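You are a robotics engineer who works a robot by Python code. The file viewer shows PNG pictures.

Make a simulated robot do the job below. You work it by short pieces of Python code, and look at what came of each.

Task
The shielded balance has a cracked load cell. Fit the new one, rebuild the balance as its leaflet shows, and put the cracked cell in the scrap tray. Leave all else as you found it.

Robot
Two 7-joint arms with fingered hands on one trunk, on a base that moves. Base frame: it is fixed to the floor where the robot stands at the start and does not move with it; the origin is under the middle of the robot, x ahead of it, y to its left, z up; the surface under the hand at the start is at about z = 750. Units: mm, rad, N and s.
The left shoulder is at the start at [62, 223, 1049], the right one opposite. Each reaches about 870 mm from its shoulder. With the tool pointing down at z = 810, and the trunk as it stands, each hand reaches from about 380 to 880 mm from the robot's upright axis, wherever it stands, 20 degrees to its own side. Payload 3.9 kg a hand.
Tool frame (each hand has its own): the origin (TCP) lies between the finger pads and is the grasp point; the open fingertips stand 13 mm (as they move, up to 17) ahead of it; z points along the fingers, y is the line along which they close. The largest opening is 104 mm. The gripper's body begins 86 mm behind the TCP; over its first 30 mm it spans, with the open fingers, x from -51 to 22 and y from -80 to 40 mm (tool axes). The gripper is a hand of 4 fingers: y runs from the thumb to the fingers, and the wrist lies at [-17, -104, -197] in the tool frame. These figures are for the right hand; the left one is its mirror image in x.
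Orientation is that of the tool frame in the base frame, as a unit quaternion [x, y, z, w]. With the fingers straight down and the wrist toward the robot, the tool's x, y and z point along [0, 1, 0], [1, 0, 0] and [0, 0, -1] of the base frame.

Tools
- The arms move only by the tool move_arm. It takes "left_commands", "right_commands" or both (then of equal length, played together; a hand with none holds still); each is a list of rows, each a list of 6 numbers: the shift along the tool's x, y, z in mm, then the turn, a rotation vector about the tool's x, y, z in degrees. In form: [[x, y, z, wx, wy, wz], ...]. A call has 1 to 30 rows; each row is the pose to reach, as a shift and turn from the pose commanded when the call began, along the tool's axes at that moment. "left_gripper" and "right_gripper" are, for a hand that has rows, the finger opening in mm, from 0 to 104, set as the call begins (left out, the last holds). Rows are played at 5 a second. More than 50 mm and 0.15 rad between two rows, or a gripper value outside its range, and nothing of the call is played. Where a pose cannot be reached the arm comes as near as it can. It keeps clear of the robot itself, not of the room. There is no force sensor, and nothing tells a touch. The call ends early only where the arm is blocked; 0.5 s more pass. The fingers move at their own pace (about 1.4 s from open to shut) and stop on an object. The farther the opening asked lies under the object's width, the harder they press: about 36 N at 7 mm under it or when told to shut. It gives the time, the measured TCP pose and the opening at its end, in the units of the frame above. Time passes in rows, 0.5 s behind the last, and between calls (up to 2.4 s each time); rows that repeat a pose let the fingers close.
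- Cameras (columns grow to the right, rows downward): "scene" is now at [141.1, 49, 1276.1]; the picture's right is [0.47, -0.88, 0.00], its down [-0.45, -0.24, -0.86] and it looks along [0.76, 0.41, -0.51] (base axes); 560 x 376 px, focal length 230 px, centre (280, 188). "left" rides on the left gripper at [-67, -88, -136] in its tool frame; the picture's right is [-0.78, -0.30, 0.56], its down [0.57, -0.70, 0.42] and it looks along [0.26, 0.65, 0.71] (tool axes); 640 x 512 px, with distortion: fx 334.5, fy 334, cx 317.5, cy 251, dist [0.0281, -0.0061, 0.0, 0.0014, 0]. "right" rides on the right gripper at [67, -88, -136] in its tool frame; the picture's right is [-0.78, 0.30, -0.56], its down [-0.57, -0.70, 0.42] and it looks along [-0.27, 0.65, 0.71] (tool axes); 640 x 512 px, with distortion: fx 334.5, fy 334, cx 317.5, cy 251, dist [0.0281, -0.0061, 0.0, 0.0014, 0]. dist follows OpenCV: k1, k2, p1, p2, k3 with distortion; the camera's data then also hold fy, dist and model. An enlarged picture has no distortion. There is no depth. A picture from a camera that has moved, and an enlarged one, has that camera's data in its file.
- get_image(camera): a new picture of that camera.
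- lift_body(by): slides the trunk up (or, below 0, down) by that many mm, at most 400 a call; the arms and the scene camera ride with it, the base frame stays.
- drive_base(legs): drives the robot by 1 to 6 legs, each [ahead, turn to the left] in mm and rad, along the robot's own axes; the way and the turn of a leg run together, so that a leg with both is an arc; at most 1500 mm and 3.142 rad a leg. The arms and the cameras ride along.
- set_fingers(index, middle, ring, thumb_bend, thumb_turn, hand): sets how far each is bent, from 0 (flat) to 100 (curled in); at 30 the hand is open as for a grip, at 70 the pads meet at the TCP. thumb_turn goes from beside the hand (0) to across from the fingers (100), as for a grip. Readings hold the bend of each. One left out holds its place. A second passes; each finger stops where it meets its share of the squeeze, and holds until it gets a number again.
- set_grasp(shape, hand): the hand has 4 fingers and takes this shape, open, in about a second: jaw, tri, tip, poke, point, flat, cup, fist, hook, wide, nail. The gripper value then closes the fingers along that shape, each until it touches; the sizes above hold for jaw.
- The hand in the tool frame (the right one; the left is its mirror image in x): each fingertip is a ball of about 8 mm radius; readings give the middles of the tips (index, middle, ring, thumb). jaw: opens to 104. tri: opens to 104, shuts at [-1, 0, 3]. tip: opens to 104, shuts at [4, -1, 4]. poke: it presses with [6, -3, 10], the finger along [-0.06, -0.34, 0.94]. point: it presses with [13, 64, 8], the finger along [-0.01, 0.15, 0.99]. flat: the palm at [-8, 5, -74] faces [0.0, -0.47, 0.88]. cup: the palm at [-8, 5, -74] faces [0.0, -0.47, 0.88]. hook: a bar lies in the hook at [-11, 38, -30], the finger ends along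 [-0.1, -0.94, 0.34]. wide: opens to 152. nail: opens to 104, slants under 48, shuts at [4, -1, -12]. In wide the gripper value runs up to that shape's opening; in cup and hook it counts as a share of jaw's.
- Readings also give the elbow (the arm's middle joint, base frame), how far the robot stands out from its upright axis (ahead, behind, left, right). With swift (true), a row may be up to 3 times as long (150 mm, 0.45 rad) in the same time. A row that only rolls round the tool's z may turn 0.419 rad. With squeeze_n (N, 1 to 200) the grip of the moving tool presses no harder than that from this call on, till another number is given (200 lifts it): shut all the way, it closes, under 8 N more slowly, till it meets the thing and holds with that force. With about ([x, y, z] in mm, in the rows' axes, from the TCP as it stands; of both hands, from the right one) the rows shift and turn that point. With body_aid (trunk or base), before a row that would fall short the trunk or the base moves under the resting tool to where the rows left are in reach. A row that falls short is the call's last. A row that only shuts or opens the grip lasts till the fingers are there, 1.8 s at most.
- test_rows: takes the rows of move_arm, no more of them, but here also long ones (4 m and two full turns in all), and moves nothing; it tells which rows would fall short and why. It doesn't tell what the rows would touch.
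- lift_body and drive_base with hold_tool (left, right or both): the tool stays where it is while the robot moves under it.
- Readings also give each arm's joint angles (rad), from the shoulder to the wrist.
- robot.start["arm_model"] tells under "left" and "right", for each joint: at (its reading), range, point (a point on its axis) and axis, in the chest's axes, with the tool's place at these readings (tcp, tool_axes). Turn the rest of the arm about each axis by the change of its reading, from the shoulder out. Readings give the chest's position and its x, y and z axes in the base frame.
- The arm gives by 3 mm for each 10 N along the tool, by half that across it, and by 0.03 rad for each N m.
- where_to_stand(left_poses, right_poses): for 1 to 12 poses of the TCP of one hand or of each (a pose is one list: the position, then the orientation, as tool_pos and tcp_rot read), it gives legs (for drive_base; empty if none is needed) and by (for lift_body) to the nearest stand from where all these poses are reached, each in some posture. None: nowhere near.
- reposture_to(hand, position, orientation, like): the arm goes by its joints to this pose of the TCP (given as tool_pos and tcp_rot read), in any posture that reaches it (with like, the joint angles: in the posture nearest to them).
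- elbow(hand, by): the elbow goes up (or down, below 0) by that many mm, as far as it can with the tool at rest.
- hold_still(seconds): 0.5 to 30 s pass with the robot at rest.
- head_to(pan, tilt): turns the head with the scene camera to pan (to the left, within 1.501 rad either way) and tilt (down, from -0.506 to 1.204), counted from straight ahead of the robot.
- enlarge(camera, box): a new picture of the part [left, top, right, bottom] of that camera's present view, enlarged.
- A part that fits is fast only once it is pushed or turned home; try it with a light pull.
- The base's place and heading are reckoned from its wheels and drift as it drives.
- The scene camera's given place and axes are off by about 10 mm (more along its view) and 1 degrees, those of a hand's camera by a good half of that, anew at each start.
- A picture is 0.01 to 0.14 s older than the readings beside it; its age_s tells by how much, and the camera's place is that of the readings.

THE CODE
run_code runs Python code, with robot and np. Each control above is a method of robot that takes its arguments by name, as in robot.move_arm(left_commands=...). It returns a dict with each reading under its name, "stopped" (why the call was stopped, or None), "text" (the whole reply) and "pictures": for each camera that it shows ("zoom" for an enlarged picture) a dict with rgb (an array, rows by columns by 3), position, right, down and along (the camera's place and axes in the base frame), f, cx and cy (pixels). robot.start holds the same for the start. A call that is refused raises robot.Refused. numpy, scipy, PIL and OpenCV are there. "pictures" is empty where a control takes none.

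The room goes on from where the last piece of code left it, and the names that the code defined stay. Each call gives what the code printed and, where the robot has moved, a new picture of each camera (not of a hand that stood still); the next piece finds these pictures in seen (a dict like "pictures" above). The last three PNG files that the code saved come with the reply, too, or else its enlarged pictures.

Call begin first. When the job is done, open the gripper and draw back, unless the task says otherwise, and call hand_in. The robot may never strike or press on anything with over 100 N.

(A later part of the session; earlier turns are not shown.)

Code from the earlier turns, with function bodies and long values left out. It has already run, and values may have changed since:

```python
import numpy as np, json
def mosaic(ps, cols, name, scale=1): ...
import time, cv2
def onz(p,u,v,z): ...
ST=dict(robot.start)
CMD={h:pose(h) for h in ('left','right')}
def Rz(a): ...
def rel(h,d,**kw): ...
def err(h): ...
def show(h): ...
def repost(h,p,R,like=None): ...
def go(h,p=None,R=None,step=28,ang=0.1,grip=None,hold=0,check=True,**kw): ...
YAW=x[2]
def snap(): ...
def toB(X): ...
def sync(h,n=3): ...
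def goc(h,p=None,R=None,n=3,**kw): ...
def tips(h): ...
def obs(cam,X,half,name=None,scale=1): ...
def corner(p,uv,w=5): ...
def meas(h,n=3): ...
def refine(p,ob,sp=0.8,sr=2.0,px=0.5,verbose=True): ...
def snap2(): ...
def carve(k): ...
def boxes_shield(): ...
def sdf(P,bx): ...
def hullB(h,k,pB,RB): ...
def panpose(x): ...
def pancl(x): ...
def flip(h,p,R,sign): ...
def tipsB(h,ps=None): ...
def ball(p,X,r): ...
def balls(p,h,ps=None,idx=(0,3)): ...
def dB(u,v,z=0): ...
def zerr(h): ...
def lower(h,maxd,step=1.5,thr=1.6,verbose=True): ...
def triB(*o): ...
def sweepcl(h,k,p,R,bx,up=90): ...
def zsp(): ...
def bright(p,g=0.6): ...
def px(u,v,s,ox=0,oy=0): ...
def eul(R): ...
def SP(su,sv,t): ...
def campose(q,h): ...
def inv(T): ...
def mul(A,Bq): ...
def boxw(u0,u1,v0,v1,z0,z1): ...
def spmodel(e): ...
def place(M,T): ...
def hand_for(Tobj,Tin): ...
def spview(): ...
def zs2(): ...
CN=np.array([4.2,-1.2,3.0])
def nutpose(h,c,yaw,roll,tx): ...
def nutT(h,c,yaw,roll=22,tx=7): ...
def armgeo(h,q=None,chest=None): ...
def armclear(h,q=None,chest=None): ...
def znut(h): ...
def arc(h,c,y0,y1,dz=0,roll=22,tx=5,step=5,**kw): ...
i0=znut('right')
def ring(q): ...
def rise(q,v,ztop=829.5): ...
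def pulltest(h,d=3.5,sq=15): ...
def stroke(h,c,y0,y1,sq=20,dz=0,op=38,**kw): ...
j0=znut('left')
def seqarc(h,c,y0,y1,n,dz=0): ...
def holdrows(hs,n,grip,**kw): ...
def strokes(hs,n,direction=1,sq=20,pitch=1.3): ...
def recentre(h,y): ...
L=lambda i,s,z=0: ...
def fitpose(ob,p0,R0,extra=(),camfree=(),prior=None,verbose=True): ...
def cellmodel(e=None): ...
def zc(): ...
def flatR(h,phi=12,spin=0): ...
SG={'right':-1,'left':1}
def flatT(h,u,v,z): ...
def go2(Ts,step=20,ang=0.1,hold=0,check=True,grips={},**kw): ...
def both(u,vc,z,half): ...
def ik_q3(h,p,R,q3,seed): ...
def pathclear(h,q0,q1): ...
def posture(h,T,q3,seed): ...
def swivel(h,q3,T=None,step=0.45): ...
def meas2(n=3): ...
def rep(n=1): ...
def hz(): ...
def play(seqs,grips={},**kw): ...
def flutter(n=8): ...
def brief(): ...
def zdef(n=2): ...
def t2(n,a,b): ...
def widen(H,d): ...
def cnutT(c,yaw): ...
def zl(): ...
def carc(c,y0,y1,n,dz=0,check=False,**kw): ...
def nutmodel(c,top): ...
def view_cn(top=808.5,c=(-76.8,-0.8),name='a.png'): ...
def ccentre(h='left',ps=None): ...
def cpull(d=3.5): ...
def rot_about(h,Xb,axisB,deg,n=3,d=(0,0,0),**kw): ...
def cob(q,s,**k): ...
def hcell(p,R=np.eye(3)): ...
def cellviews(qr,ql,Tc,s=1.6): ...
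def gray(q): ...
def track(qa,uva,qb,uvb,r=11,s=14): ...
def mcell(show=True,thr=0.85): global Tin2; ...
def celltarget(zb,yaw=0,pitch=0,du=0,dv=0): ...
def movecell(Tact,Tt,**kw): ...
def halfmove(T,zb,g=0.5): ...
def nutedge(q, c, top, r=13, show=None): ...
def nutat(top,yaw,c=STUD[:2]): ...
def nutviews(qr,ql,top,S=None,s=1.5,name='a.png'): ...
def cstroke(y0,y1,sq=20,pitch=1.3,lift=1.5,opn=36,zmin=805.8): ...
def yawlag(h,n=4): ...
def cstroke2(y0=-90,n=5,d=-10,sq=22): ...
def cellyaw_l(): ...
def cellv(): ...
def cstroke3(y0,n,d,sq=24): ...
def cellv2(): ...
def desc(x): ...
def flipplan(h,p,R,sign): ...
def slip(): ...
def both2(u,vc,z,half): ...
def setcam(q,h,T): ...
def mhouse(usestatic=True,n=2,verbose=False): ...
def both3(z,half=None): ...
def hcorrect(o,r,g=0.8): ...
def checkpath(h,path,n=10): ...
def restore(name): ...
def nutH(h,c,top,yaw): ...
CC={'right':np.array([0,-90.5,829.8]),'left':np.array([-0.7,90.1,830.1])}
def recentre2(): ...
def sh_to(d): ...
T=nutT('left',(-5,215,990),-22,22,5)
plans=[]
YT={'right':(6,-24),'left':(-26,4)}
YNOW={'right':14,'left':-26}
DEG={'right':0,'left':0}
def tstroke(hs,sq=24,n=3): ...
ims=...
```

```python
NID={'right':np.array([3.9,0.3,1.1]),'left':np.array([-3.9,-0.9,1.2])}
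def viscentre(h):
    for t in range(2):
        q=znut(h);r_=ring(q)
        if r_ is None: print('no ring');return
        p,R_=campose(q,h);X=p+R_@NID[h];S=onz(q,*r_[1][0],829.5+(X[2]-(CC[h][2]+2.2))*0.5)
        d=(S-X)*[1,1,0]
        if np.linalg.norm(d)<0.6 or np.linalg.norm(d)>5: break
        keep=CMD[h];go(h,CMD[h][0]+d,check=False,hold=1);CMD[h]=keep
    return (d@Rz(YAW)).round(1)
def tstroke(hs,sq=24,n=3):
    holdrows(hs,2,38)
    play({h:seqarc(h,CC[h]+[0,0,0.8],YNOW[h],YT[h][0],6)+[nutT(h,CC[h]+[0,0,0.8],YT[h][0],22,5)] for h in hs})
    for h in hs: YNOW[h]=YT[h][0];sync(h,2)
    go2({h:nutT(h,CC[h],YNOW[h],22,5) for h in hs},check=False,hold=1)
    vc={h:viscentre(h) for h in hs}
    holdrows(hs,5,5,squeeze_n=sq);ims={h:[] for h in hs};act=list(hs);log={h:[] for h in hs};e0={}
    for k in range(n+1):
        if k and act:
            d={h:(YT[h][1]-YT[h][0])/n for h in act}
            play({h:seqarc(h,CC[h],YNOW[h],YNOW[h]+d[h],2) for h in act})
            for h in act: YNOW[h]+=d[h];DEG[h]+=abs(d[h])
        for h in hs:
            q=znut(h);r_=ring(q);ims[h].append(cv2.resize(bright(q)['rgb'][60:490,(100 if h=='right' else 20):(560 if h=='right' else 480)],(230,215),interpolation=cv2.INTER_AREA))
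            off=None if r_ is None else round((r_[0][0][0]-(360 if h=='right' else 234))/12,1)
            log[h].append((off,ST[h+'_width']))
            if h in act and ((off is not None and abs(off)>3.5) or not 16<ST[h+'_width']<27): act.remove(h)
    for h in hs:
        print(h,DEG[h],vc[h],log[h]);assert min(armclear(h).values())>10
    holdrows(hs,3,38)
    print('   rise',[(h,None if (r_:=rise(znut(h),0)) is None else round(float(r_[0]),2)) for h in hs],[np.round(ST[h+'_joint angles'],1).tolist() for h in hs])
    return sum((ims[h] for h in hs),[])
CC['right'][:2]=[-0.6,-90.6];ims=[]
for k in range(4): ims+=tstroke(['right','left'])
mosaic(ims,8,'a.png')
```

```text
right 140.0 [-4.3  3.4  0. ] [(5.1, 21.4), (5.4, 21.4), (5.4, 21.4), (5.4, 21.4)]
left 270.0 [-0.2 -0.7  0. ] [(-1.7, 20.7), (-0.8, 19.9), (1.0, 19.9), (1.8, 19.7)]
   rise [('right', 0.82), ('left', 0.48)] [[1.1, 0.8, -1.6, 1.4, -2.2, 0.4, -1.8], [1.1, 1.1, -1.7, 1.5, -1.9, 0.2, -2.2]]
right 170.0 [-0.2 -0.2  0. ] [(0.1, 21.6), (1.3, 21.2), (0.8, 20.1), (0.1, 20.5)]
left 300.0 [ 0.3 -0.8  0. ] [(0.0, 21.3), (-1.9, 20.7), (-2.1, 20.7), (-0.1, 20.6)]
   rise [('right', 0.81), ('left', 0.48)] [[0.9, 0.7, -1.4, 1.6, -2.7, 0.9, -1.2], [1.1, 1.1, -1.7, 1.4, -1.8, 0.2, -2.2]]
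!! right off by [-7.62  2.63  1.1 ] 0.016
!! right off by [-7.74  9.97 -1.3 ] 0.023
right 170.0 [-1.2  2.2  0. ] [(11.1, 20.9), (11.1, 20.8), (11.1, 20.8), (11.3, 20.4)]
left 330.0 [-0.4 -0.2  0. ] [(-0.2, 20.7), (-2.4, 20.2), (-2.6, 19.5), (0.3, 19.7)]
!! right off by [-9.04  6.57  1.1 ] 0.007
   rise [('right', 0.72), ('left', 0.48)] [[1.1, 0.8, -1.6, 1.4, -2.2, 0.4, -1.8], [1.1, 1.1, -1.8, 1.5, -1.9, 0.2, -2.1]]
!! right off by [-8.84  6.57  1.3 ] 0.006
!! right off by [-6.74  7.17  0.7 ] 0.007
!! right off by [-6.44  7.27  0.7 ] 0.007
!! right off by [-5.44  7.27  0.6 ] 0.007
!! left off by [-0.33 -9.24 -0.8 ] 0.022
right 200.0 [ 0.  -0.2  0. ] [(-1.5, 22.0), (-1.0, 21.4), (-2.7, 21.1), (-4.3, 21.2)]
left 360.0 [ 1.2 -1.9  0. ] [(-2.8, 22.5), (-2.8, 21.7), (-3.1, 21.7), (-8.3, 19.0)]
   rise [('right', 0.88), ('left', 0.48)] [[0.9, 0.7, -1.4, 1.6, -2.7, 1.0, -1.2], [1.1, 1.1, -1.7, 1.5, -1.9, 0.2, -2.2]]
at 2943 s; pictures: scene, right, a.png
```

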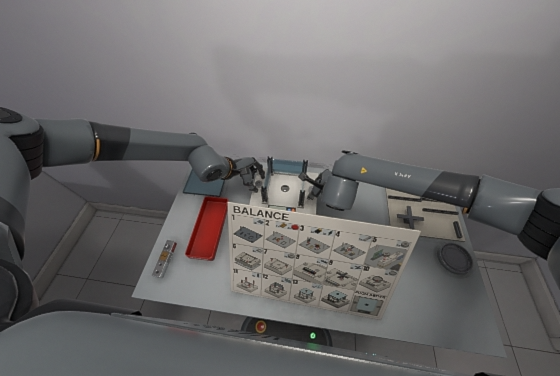

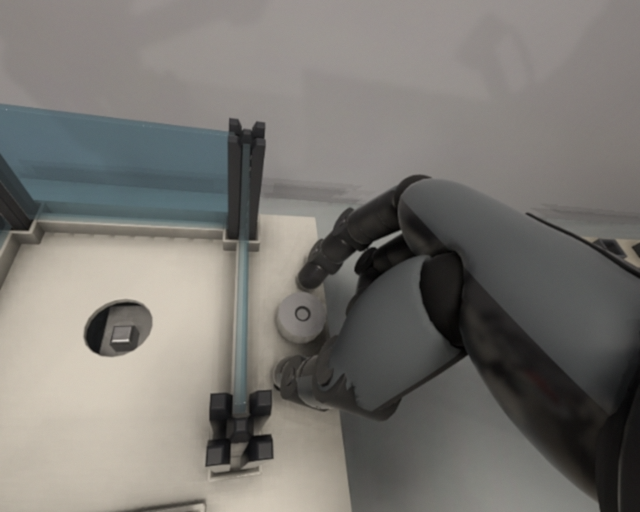

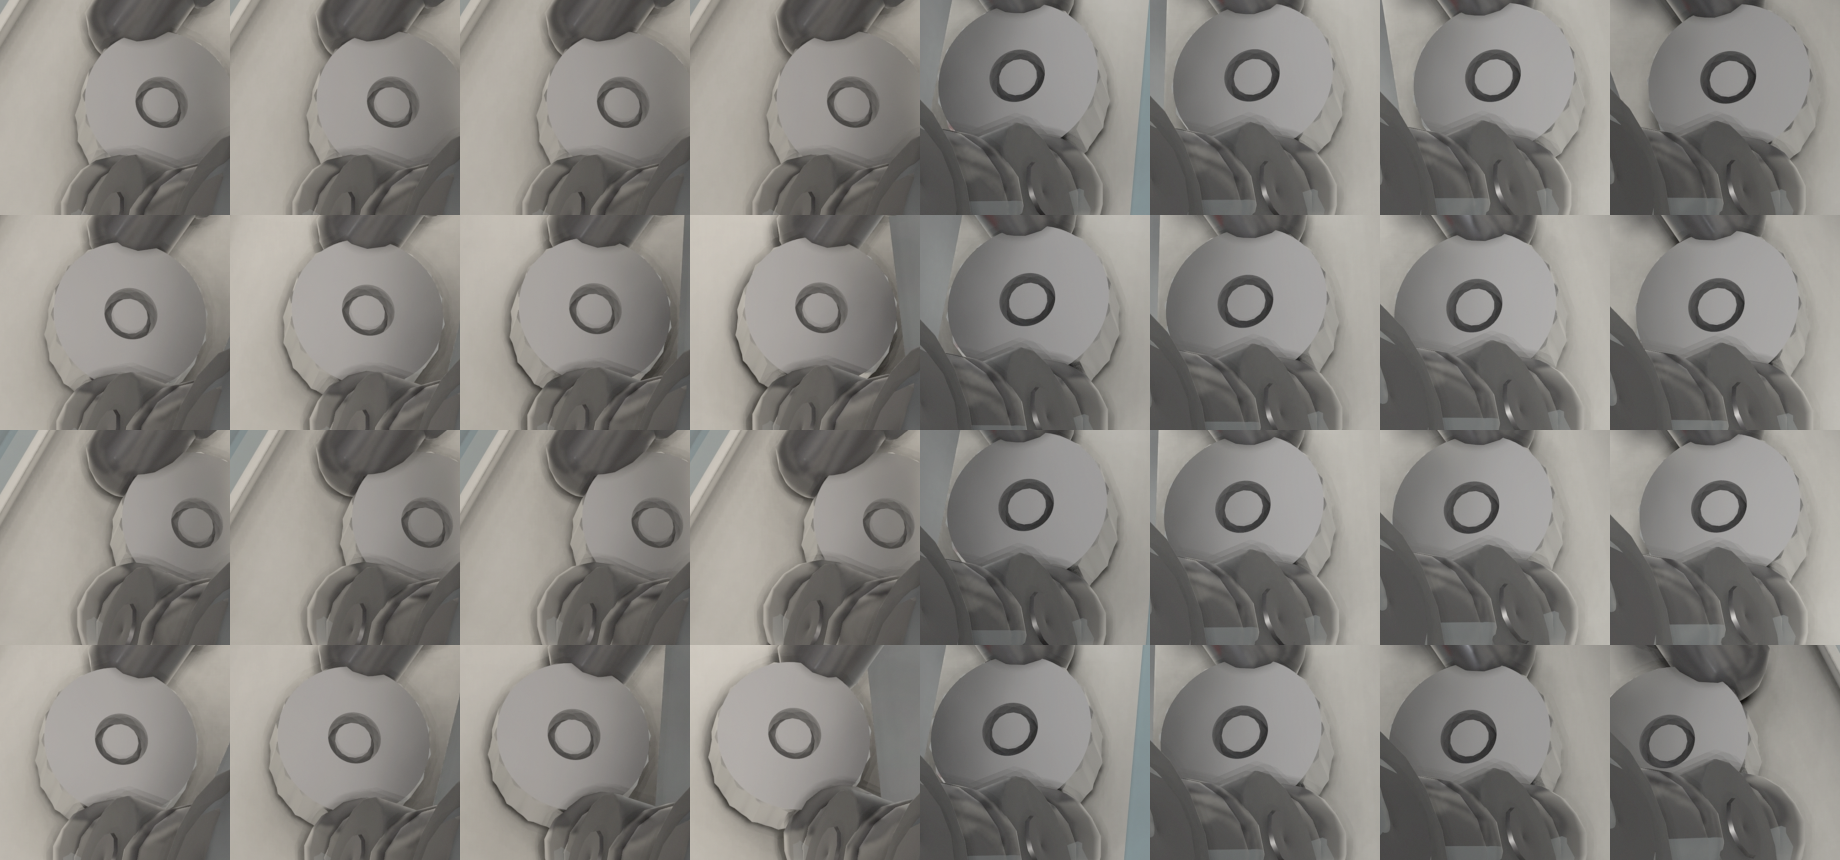

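```python
for h in SG: sync(h,2)
go('right',*nutT('right',CC['right'],-20,22,5),check=False,hold=1);YNOW['right']=-20
goc('right',*nutT('right',(0,-90,825.8),-20,22,5),check=False)
a=znut('right');b=znut('left')
for nm in('i0','j0'):
    x=globals().get(nm);print(nm,type(x),None if not isinstance(x,dict) else (toB(campose(x,'right' if nm=='i0' else 'left')[0]).round(1),rise(x,0)))
print(rise(a,0),rise(b,0))
def crop(q,s=3.0):
    r_=ring(q);c=r_[0][0] if r_ else (320,256);im=cv2.getRectSubPix(bright(q)['rgb'],(160,160),tuple(map(float,c)));return cv2.resize(im,None,fx=s,fy=s,interpolation=cv2.INTER_CUBIC)
mosaic([crop(x) for x in (i0,a,j0,b)],4,'a.png');mosaic([bright(x) for x in (i0,a,j0,b)],2,'b.png')
```

```text
i0 <class 'dict'> (array([ -1.2, -94.3, 827.2]), (np.float64(0.4634737061571741), array([ -1.44, -91.4 ])))
j0 <class 'dict'> (array([  0.9,  95.6, 829.8]), (np.float64(0.5592184216866372), array([-2.05, 89.18])))
(np.float64(0.8748002098056986), array([ -0.31, -90.89])) (np.float64(0.4756955652827628), array([-0.86, 90.53]))
at 2949 s; pictures: scene, right, a.png, b.png
```

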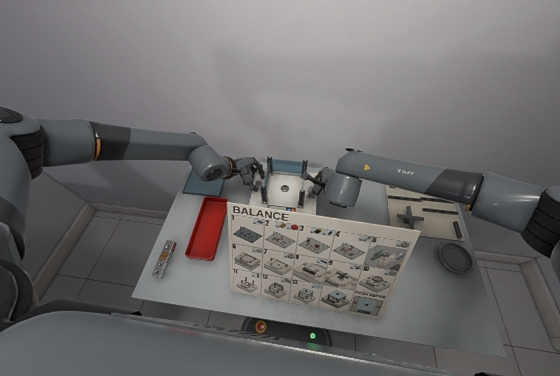

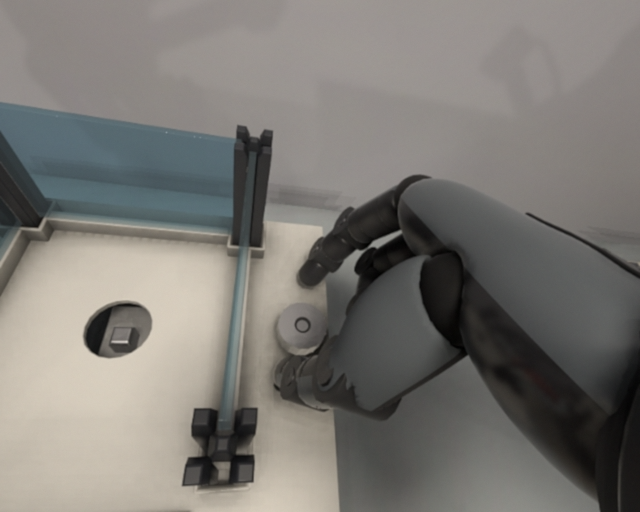

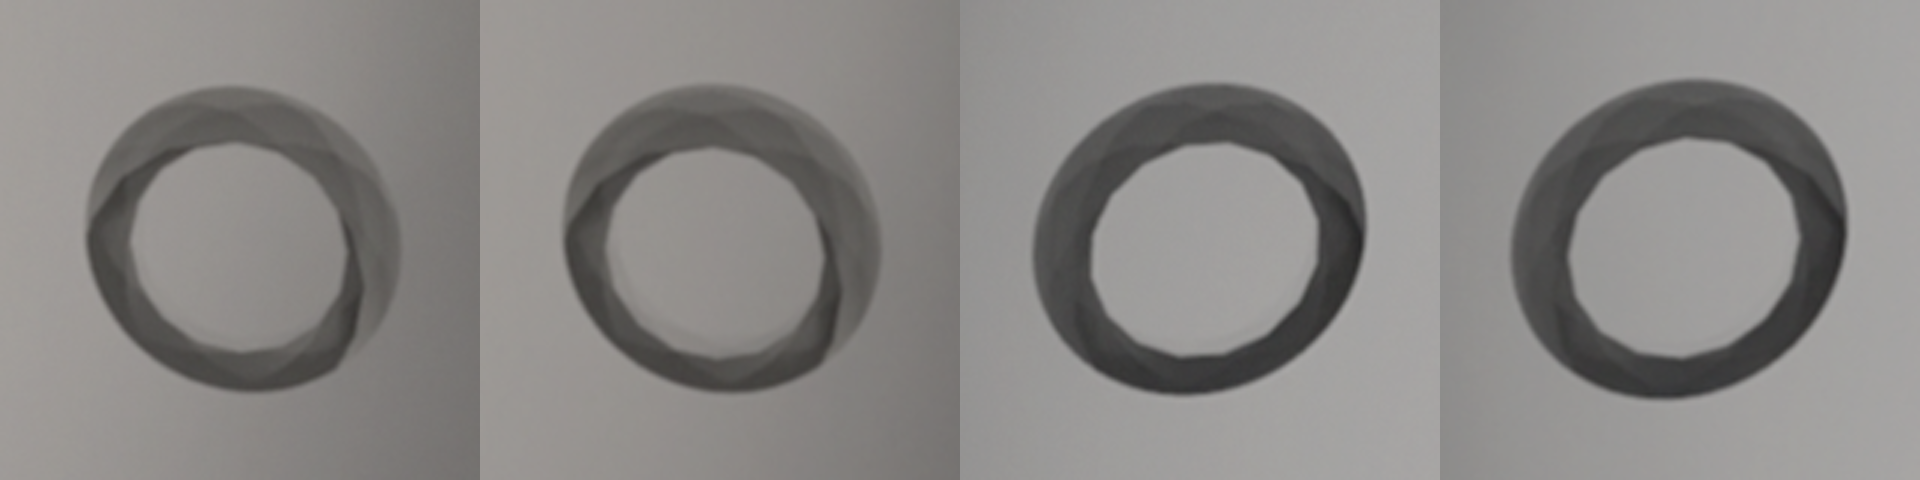

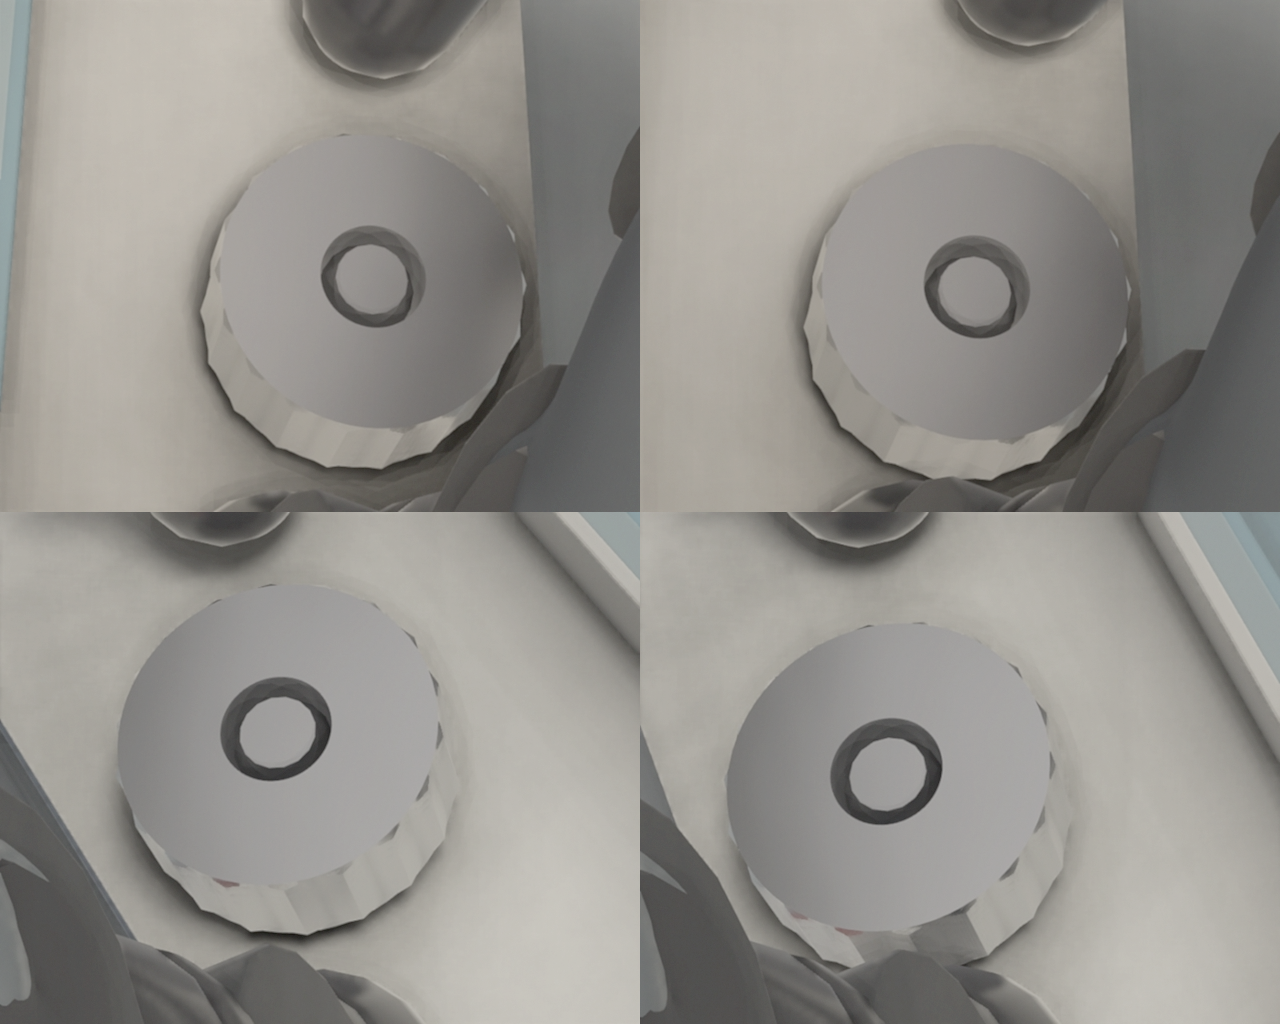

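```python
goc('left',*nutT('left',(0,96,850),-5,22,5),step=6)
ca=np.array(ring(a)[0][0])+[0,-1.5];TPL=a
def holepx(q):
    t=cv2.getRectSubPix(gray(TPL),(131,131),tuple(map(float,ca)));m_=cv2.matchTemplate(gray(q),t,cv2.TM_CCOEFF_NORMED);_,sc,_,xy=cv2.minMaxLoc(m_);return np.array(xy)+65.,sc
def viscentre(h):
    for t in range(3):
        q=znut(h);uv,sc=holepx(q)
        if sc<0.7: print('no match',sc);return
        p,R_=campose(q,h);X=p+R_@NID[h];d=(onz(q,*uv,X[2]+1.3)-X)*[1,1,0]
        if np.linalg.norm(d)<0.5 or np.linalg.norm(d)>5: break
        keep=CMD[h];go(h,CMD[h][0]+d,check=False,hold=1);CMD[h]=keep
    return (d@Rz(YAW)).round(1),round(sc,2)
YT['right']=(0,-24)
ims=[]
for k in range(3): ims+=tstroke(['right'],sq=22)
ims=[cv2.resize(i,None,fx=2,fy=2,interpolation=cv2.INTER_CUBIC) for i in ims]
mosaic(ims,4,'a.png')
```

```text
!! left off by [-0.66 -1.4  -8.3 ] 0.017
!! left off by [-0.86 -1.4  -8.  ] 0.017
!! left off by [-0.86 -1.3  -8.1 ] 0.017
!! left off by [-0.86 -1.2  -8.2 ] 0.017
!! right off by [ 7.16 -7.41 -0.1 ] 0.013
!! right off by [ 7.36 -6.81 -1.1 ] 0.014
!! right off by [ 6.96 -6.81 -1.3 ] 0.013
!! right off by [-7.44  9.69 -0.4 ] 0.026
right 200.0 (array([ 0.7, -5.5,  0. ]), 0.97) [(11.5, 18.4), (11.5, 18.4), (11.5, 18.4), (11.5, 18.4)]
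!! right off by [-10.34   8.29   0.4 ] 0.023
   rise [('right', 0.7)] [[1.0, 0.8, -1.5, 1.5, -2.4, 0.5, -1.7]]
!! right off by [-9.64  8.99  2.  ] 0.023
!! right off by [-7.94  8.89  0.  ] 0.019
!! right off by [-7.44  9.09 -0.4 ] 0.02
!! right off by [-7.14 11.79 -0.5 ] 0.02
right 224.0 (array([0.6, 0.3, 0. ]), 0.99) [(-0.9, 22.9), (0.1, 22.9), (0.1, 22.9), (-3.0, 23.3)]
   rise [('right', 0.89)] [[0.9, 0.7, -1.4, 1.6, -2.7, 1.0, -1.2]]
!! right off by [ 5.16 -7.11 -0.1 ] 0.01
!! right off by [ 5.66 -7.71  0.6 ] 0.01
!! right off by [ 5.96 -7.61  0.2 ] 0.01
right 232.0 (array([-2.5,  8.9,  0. ]), 0.97) [(3.1, 22.5), (4.7, 22.4), (4.7, 22.4), (4.7, 22.4)]
!! right off by [-7.75  4.81  0.8 ] 0.02
   rise [('right', 0.75)] [[1.0, 0.8, -1.5, 1.5, -2.5, 0.7, -1.5]]
at 2987 s; pictures: scene, right, left, a.png
```

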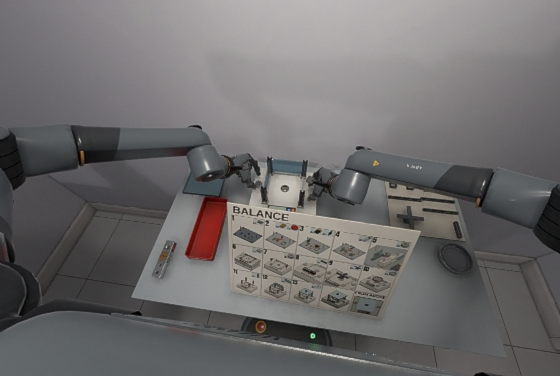

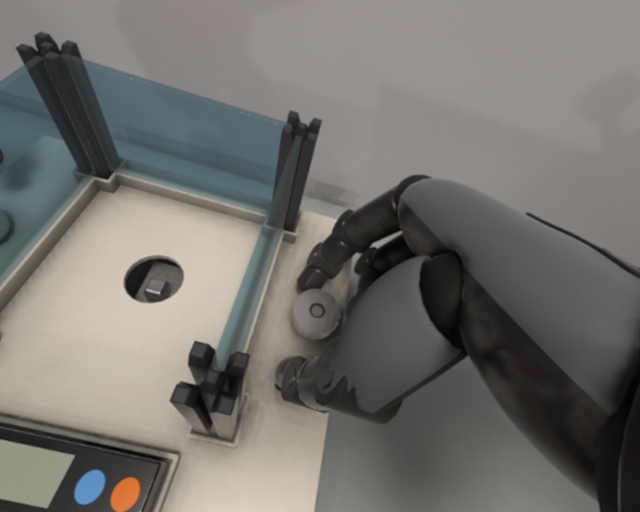

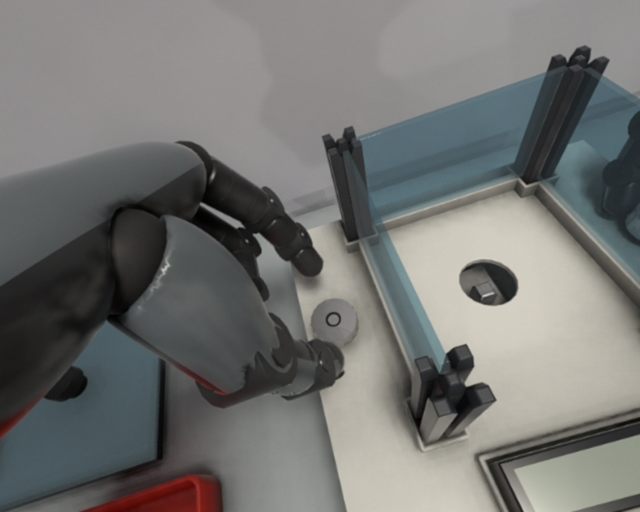

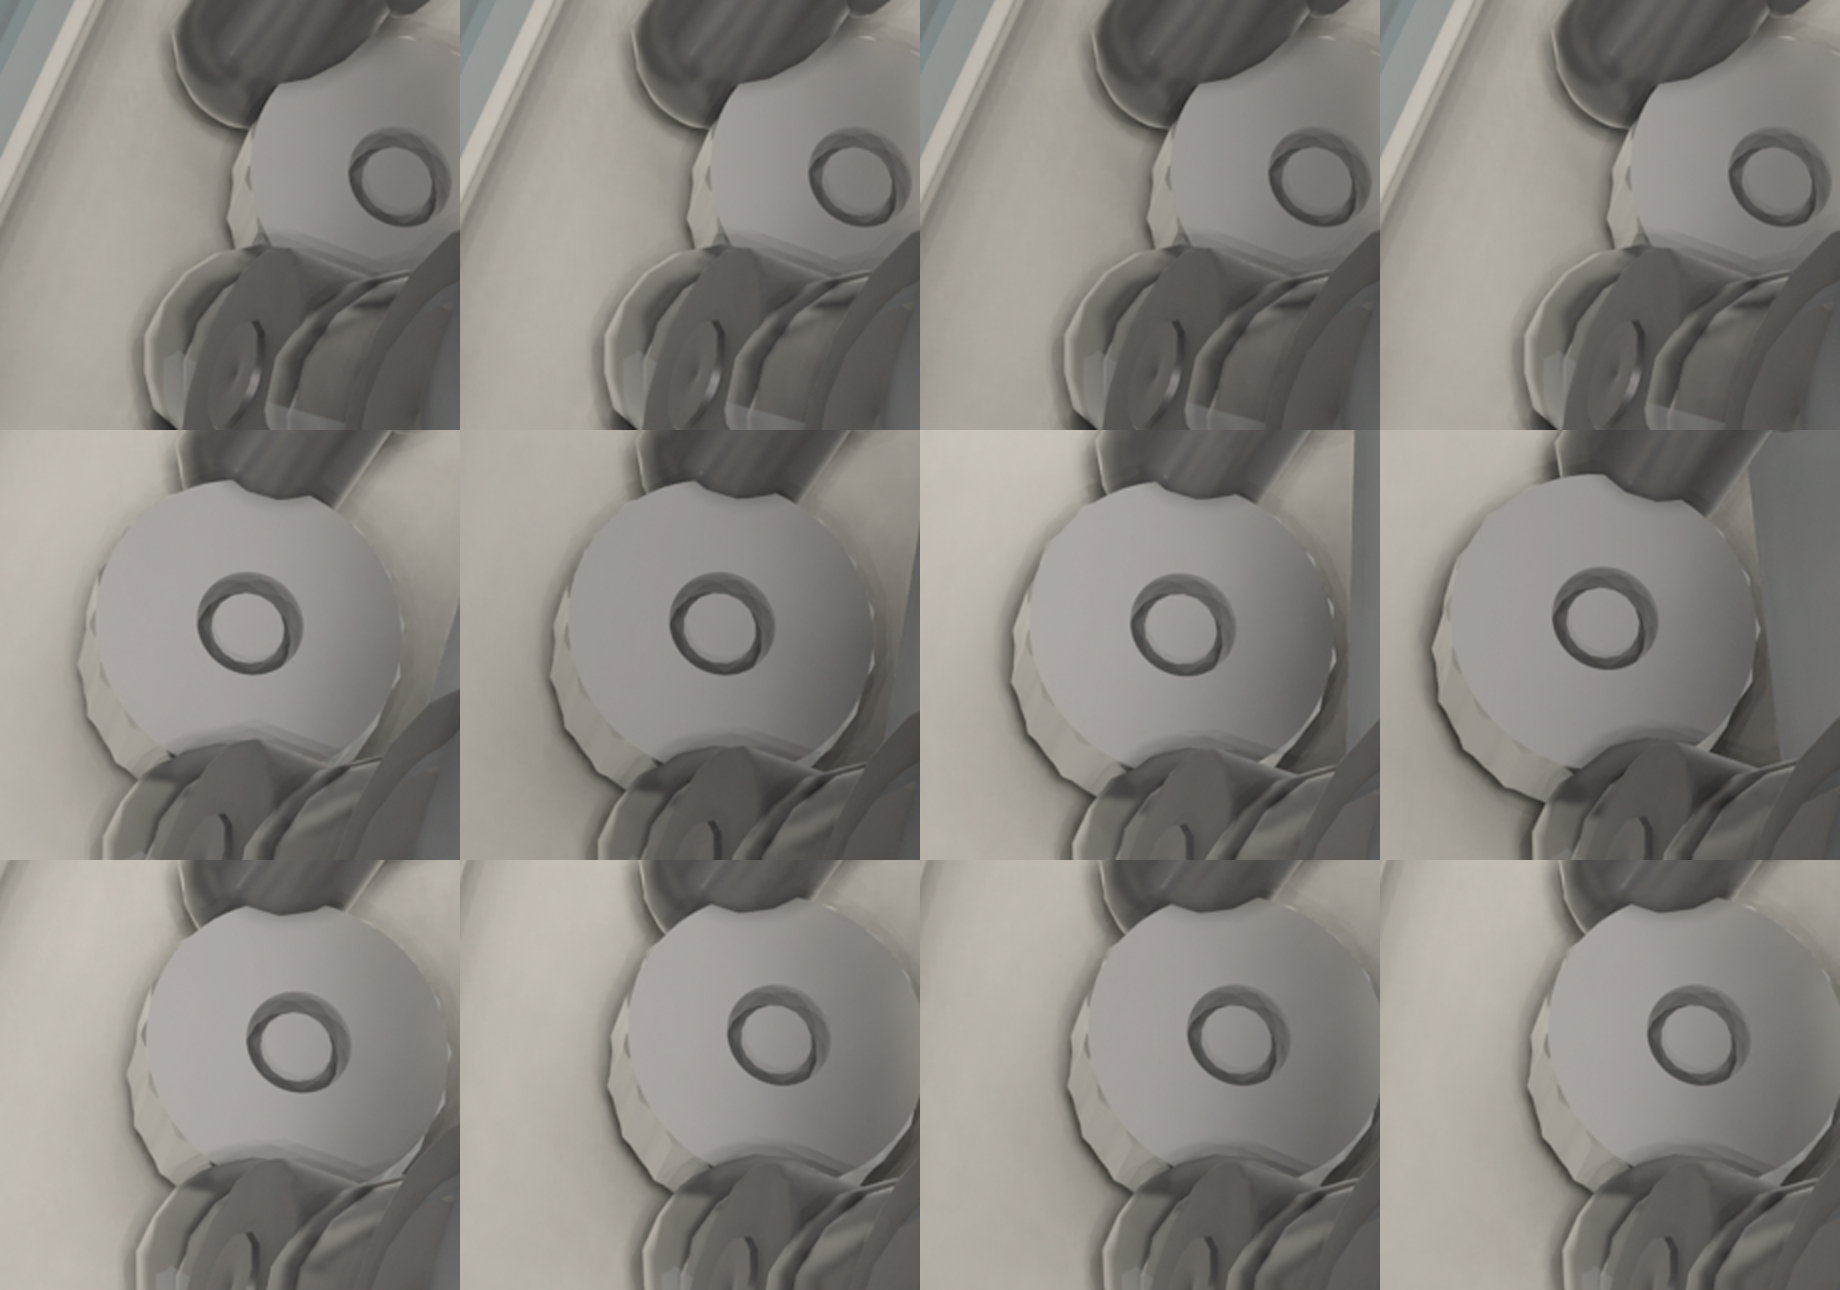

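```python
rel('right',(0,0,18),step=3,check=False);print('right error after lift',err('right'));sync('right',3);sync('left',2)
CC['right']=np.array([-0.4,-90.7,827.4])
go('right',*nutT('right',CC['right']+[0,0,6],YNOW['right'],22,5),step=3,check=False,hold=1);print(err('right'),tipsB('right')[[0,3]].round(1))
def tstroke(hs,sq=24,n=3):
    holdrows(hs,2,38)
    go2({h:(CMD[h][0]+[0,0,max(0,CC[h][2]+4.5-(CMD[h][0]+CMD[h][1]@(CN*[-SG[h],1,1]))[2])],CMD[h][1]) for h in hs},step=3,check=False)
    play({h:seqarc(h,CC[h]+[0,0,4.5],YNOW[h],YT[h][0],6)+[nutT(h,CC[h]+[0,0,4.5],YT[h][0],22,5)] for h in hs})
    for h in hs: YNOW[h]=YT[h][0];sync(h,3)
    go2({h:nutT(h,CC[h]+[0,0,2],YNOW[h],22,5) for h in hs},check=False,hold=1)
    vc={h:viscentre(h) for h in hs}
    go2({h:nutT(h,CC[h],YNOW[h],22,5) for h in hs},check=False,hold=1)
    holdrows(hs,5,5,squeeze_n=sq);ims={h:[] for h in hs};act=list(hs);log={h:[] for h in hs};e0={}
    for k in range(n+1):
        if k and act:
            d={h:(YT[h][1]-YT[h][0])/n for h in act}
            play({h:seqarc(h,CC[h],YNOW[h],YNOW[h]+d[h],2) for h in act})
            for h in act: YNOW[h]+=d[h];DEG[h]+=abs(d[h])
        for h in hs:
            q=znut(h);r_=ring(q);ims[h].append(bright(q)['rgb'][60:490,(100 if h=='right' else 20):(560 if h=='right' else 480)])
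            off=None if r_ is None else round((r_[0][0][0]-(360 if h=='right' else 234))/12,1)
            log[h].append((off,ST[h+'_width'],round(float(err(h)[0][2]),1)))
            if h in act and ((off is not None and abs(off)>3.5) or not 16<ST[h+'_width']<27): act.remove(h)
    for h in hs:
        print(h,DEG[h],vc[h],log[h]);assert min(armclear(h).values())>10
    holdrows(hs,3,38)
    print('   rise',[(h,None if (r_:=rise(znut(h),0)) is None else round(float(r_[0]),2)) for h in hs],[np.round(ST[h+'_joint angles'],1).tolist() for h in hs])
    return sum((ims[h] for h in hs),[])
def viscentre(h):
    for t in range(2):
        q=znut(h);uv,sc=holepx(q)
        if sc<0.7: print('no match',sc);return
        p,R_=campose(q,h);X=p+R_@NID[h];d=(onz(q,*uv,830)-X)*[1,1,0]
        if np.linalg.norm(d)<0.5 or np.linalg.norm(d)>4: break
        keep=CMD[h];go(h,CMD[h][0]+d,check=False,hold=1);CMD[h]=keep
    return (d@Rz(YAW)).round(1),round(sc,2)
ims=[]
for k in range(3): ims+=tstroke(['right'],sq=22)
mosaic(ims,4,'a.png')
```

```text
!! right off by [ -5.35   1.81 -11.5 ] 0.036
right error after lift (array([ -5.35,   1.81, -11.5 ]), array([-0.78,  1.8 ,  0.66]))
!! right off by [ -5.25   1.51 -11.5 ] 0.036
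!! right off by [ -5.15   1.61 -11.5 ] 0.036
!! right off by [ -5.25   1.61 -11.6 ] 0.036
(array([ 1.54,  0.48, -1.3 ]), array([0.07, 0.64, 0.15])) [[ 28.4 -89.4 829.8]
 [-25.7 -90.  833.3]]
right 256.0 (array([ 0.2, -0.9,  0. ]), 0.98) [(0.0, 18.3, -0.2), (-0.5, 17.9, 0.4), (-0.7, 18.0, -0.2), (-0.7, 18.0, 0.5)]
   rise [('right', 0.78)] [[0.9, 0.7, -1.4, 1.6, -2.7, 1.0, -1.2]]
right 280.0 (array([1.1, 1.1, 0. ]), 0.98) [(2.7, 17.1, 0.2), (2.5, 16.6, 0.2), (2.6, 16.6, 0.2), (2.0, 16.6, -0.1)]
   rise [('right', 0.72)] [[0.9, 0.7, -1.3, 1.6, -2.7, 1.0, -1.2]]
right 304.0 (array([-0.3,  0. ,  0. ]), 0.98) [(2.8, 20.3, -0.9), (2.9, 20.1, -0.8), (2.4, 19.0, -0.8), (2.2, 18.6, 0.2)]
   rise [('right', 0.66)] [[0.9, 0.7, -1.3, 1.6, -2.7, 1.0, -1.2]]
at 3027 s; pictures: scene, right, a.png
```

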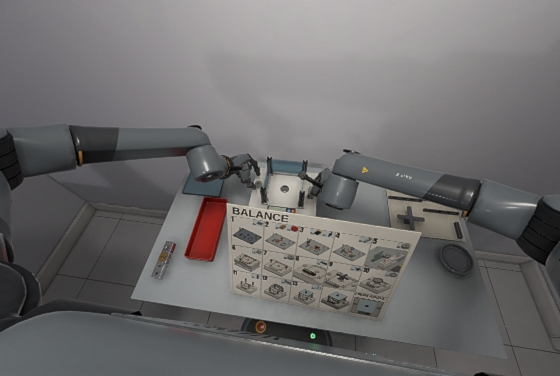

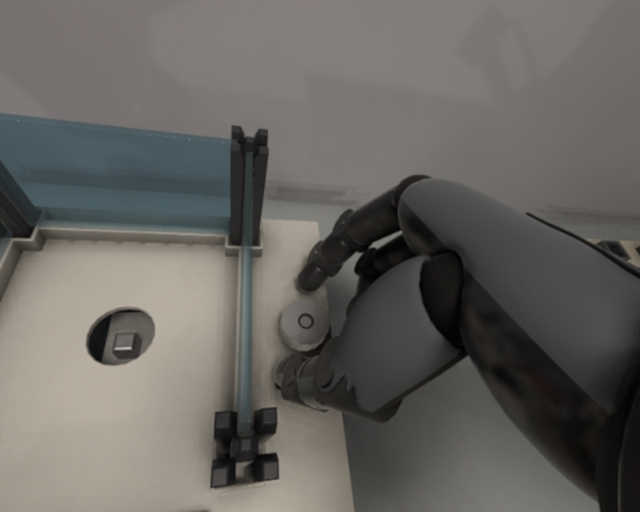

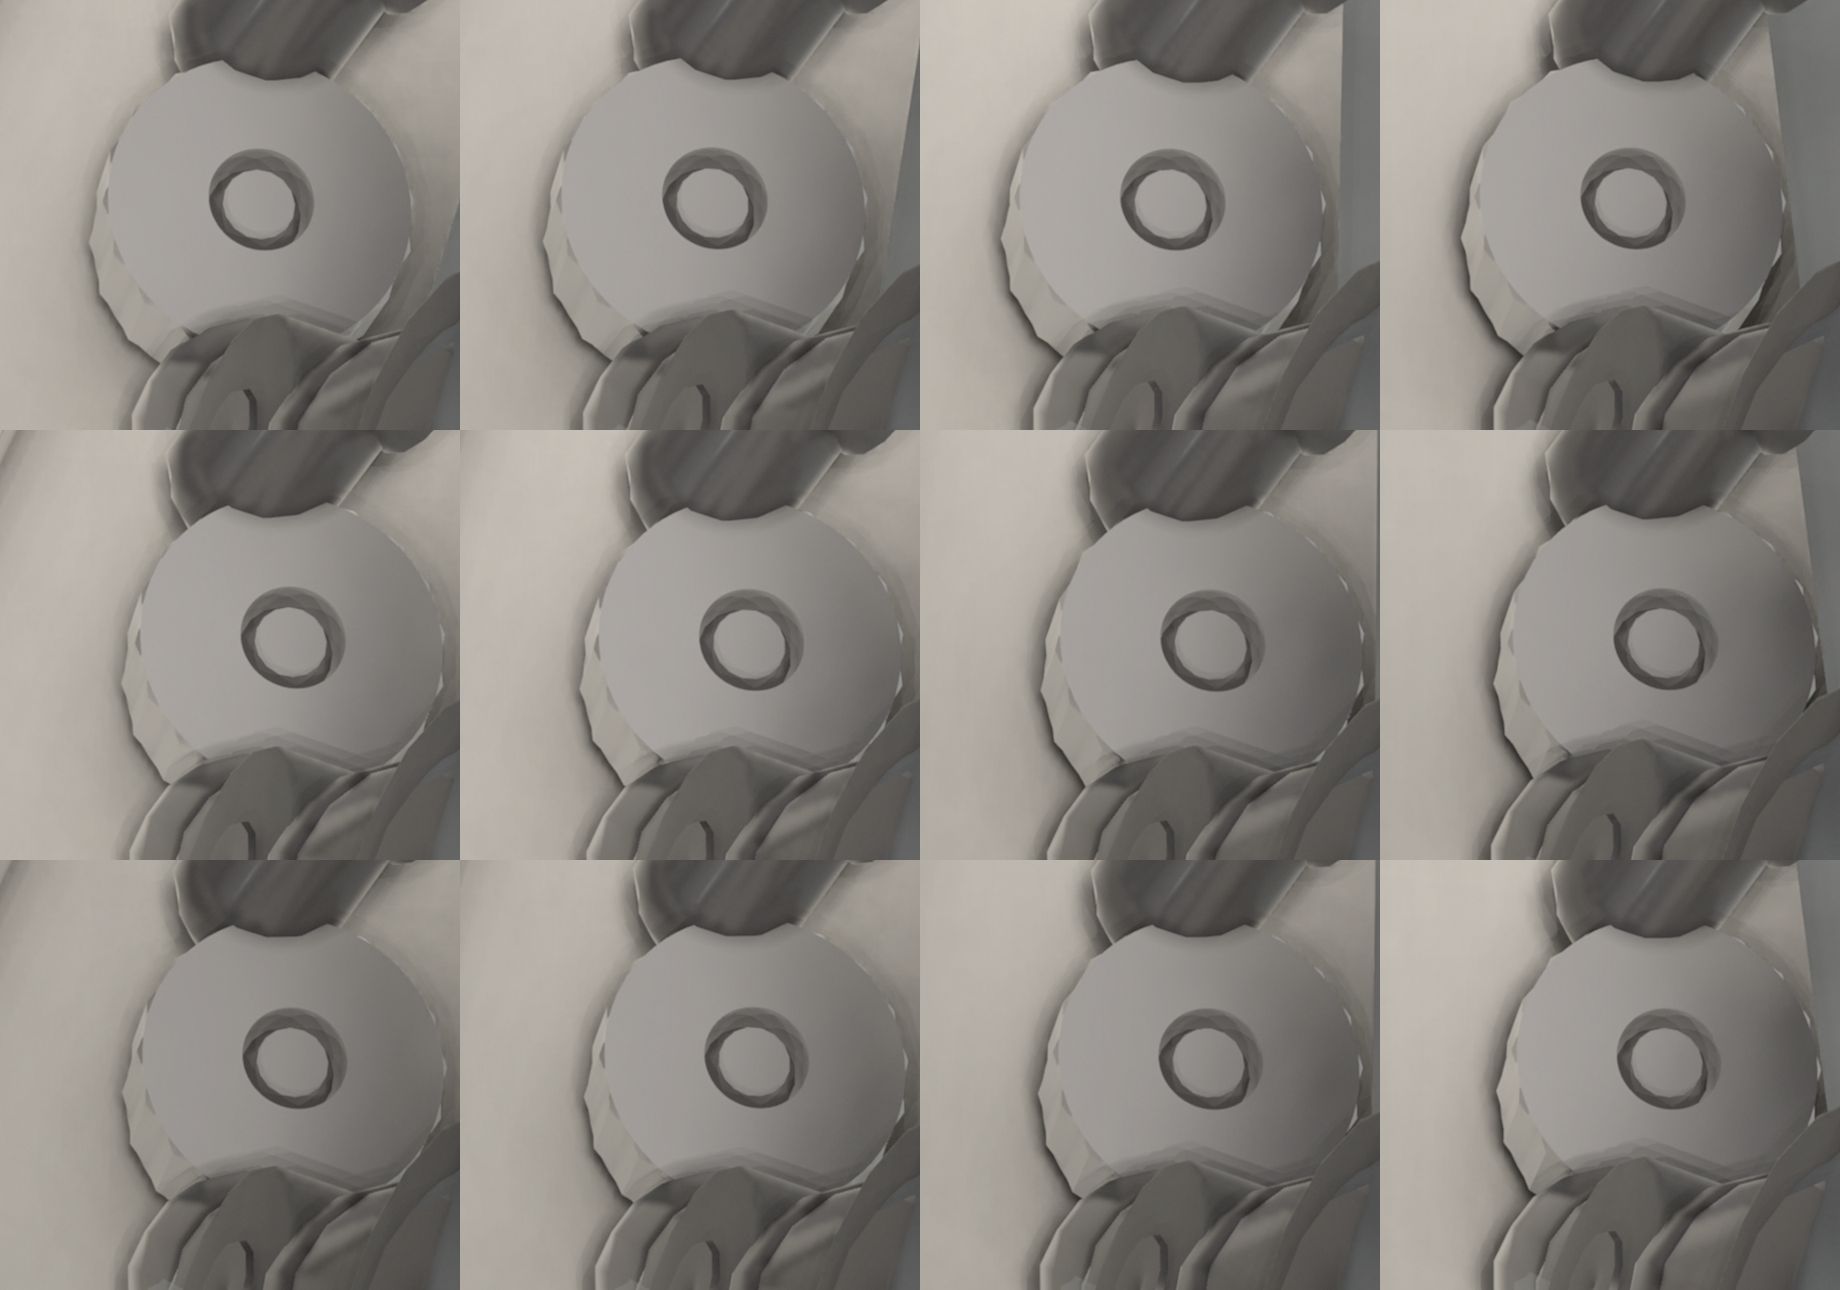

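```python
import linecache, inspect
ks=sorted([k for k in linecache.cache if k.startswith('code')],key=lambda s:int(s[4:]))
ims=[]
for k in range(2): ims+=tstroke(['right'],sq=22)
mosaic(ims,4,'a.png')
```

```text
right 328.0 (array([0.7, 0.1, 0. ]), 0.98) [(1.0, 17.9, 1.1), (0.8, 17.4, 1.0), (0.2, 17.4, 0.6), (0.3, 17.4, 1.1)]
   rise [('right', 0.6)] [[0.9, 0.7, -1.3, 1.6, -2.7, 1.0, -1.2]]
right 352.0 (array([0.1, 1. , 0. ]), 0.98) [(0.9, 18.7, 0.6), (0.8, 18.8, 0.3), (0.5, 18.8, 0.1), (0.2, 19.3, 0.1)]
   rise [('right', 0.55)] [[0.9, 0.7, -1.3, 1.6, -2.7, 1.0, -1.2]]
at 3052 s; pictures: scene, a.png
```

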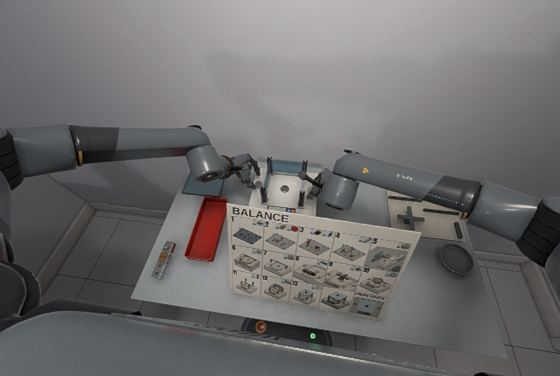

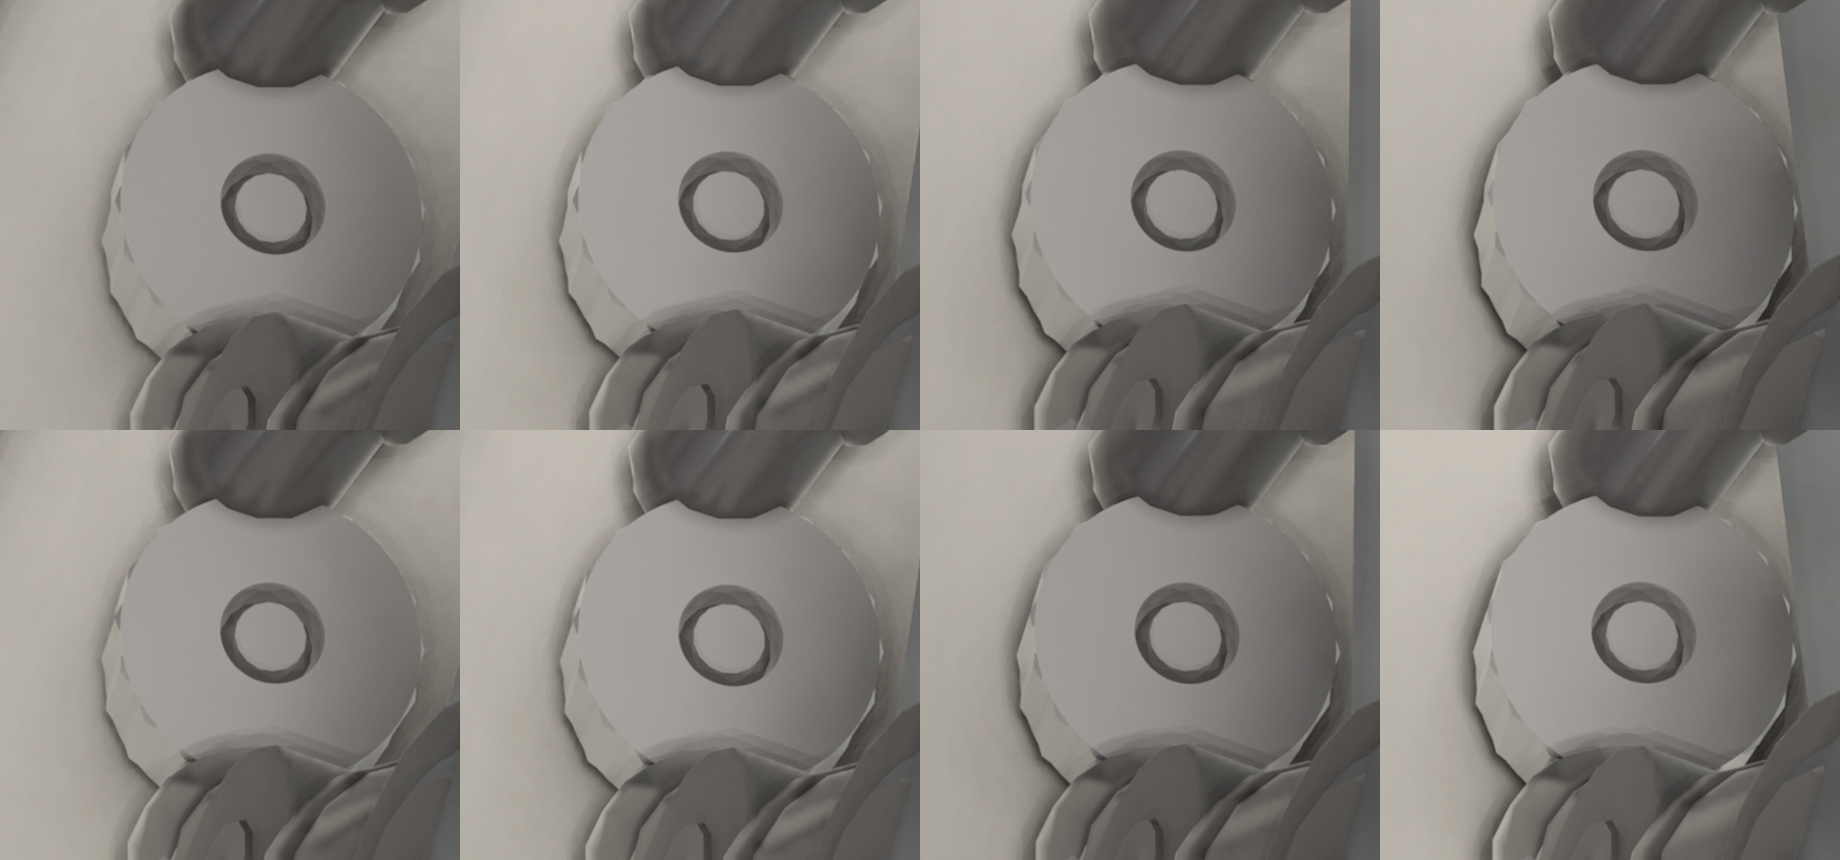

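```python
ims=[]
for k in range(2): ims+=tstroke(['right'],sq=22)
mosaic(ims,4,'a.png')
```

```text
right 376.0 (array([ 0.5, -0.5,  0. ]), 0.98) [(0.1, 17.7, -0.3), (0.0, 17.7, -0.5), (-0.6, 18.7, -0.5), (1.2, 17.8, -0.4)]
   rise [('right', 0.49)] [[0.9, 0.7, -1.3, 1.6, -2.7, 1.0, -1.2]]
right 400.0 (array([-0.7,  0. ,  0. ]), 0.98) [(1.1, 19.4, 0.7), (1.1, 19.6, 1.5), (0.2, 19.5, 0.4), (0.2, 19.5, 0.2)]
   rise [('right', 0.53)] [[0.9, 0.7, -1.3, 1.6, -2.7, 1.0, -1.2]]
at 3077 s; pictures: scene, a.png
```

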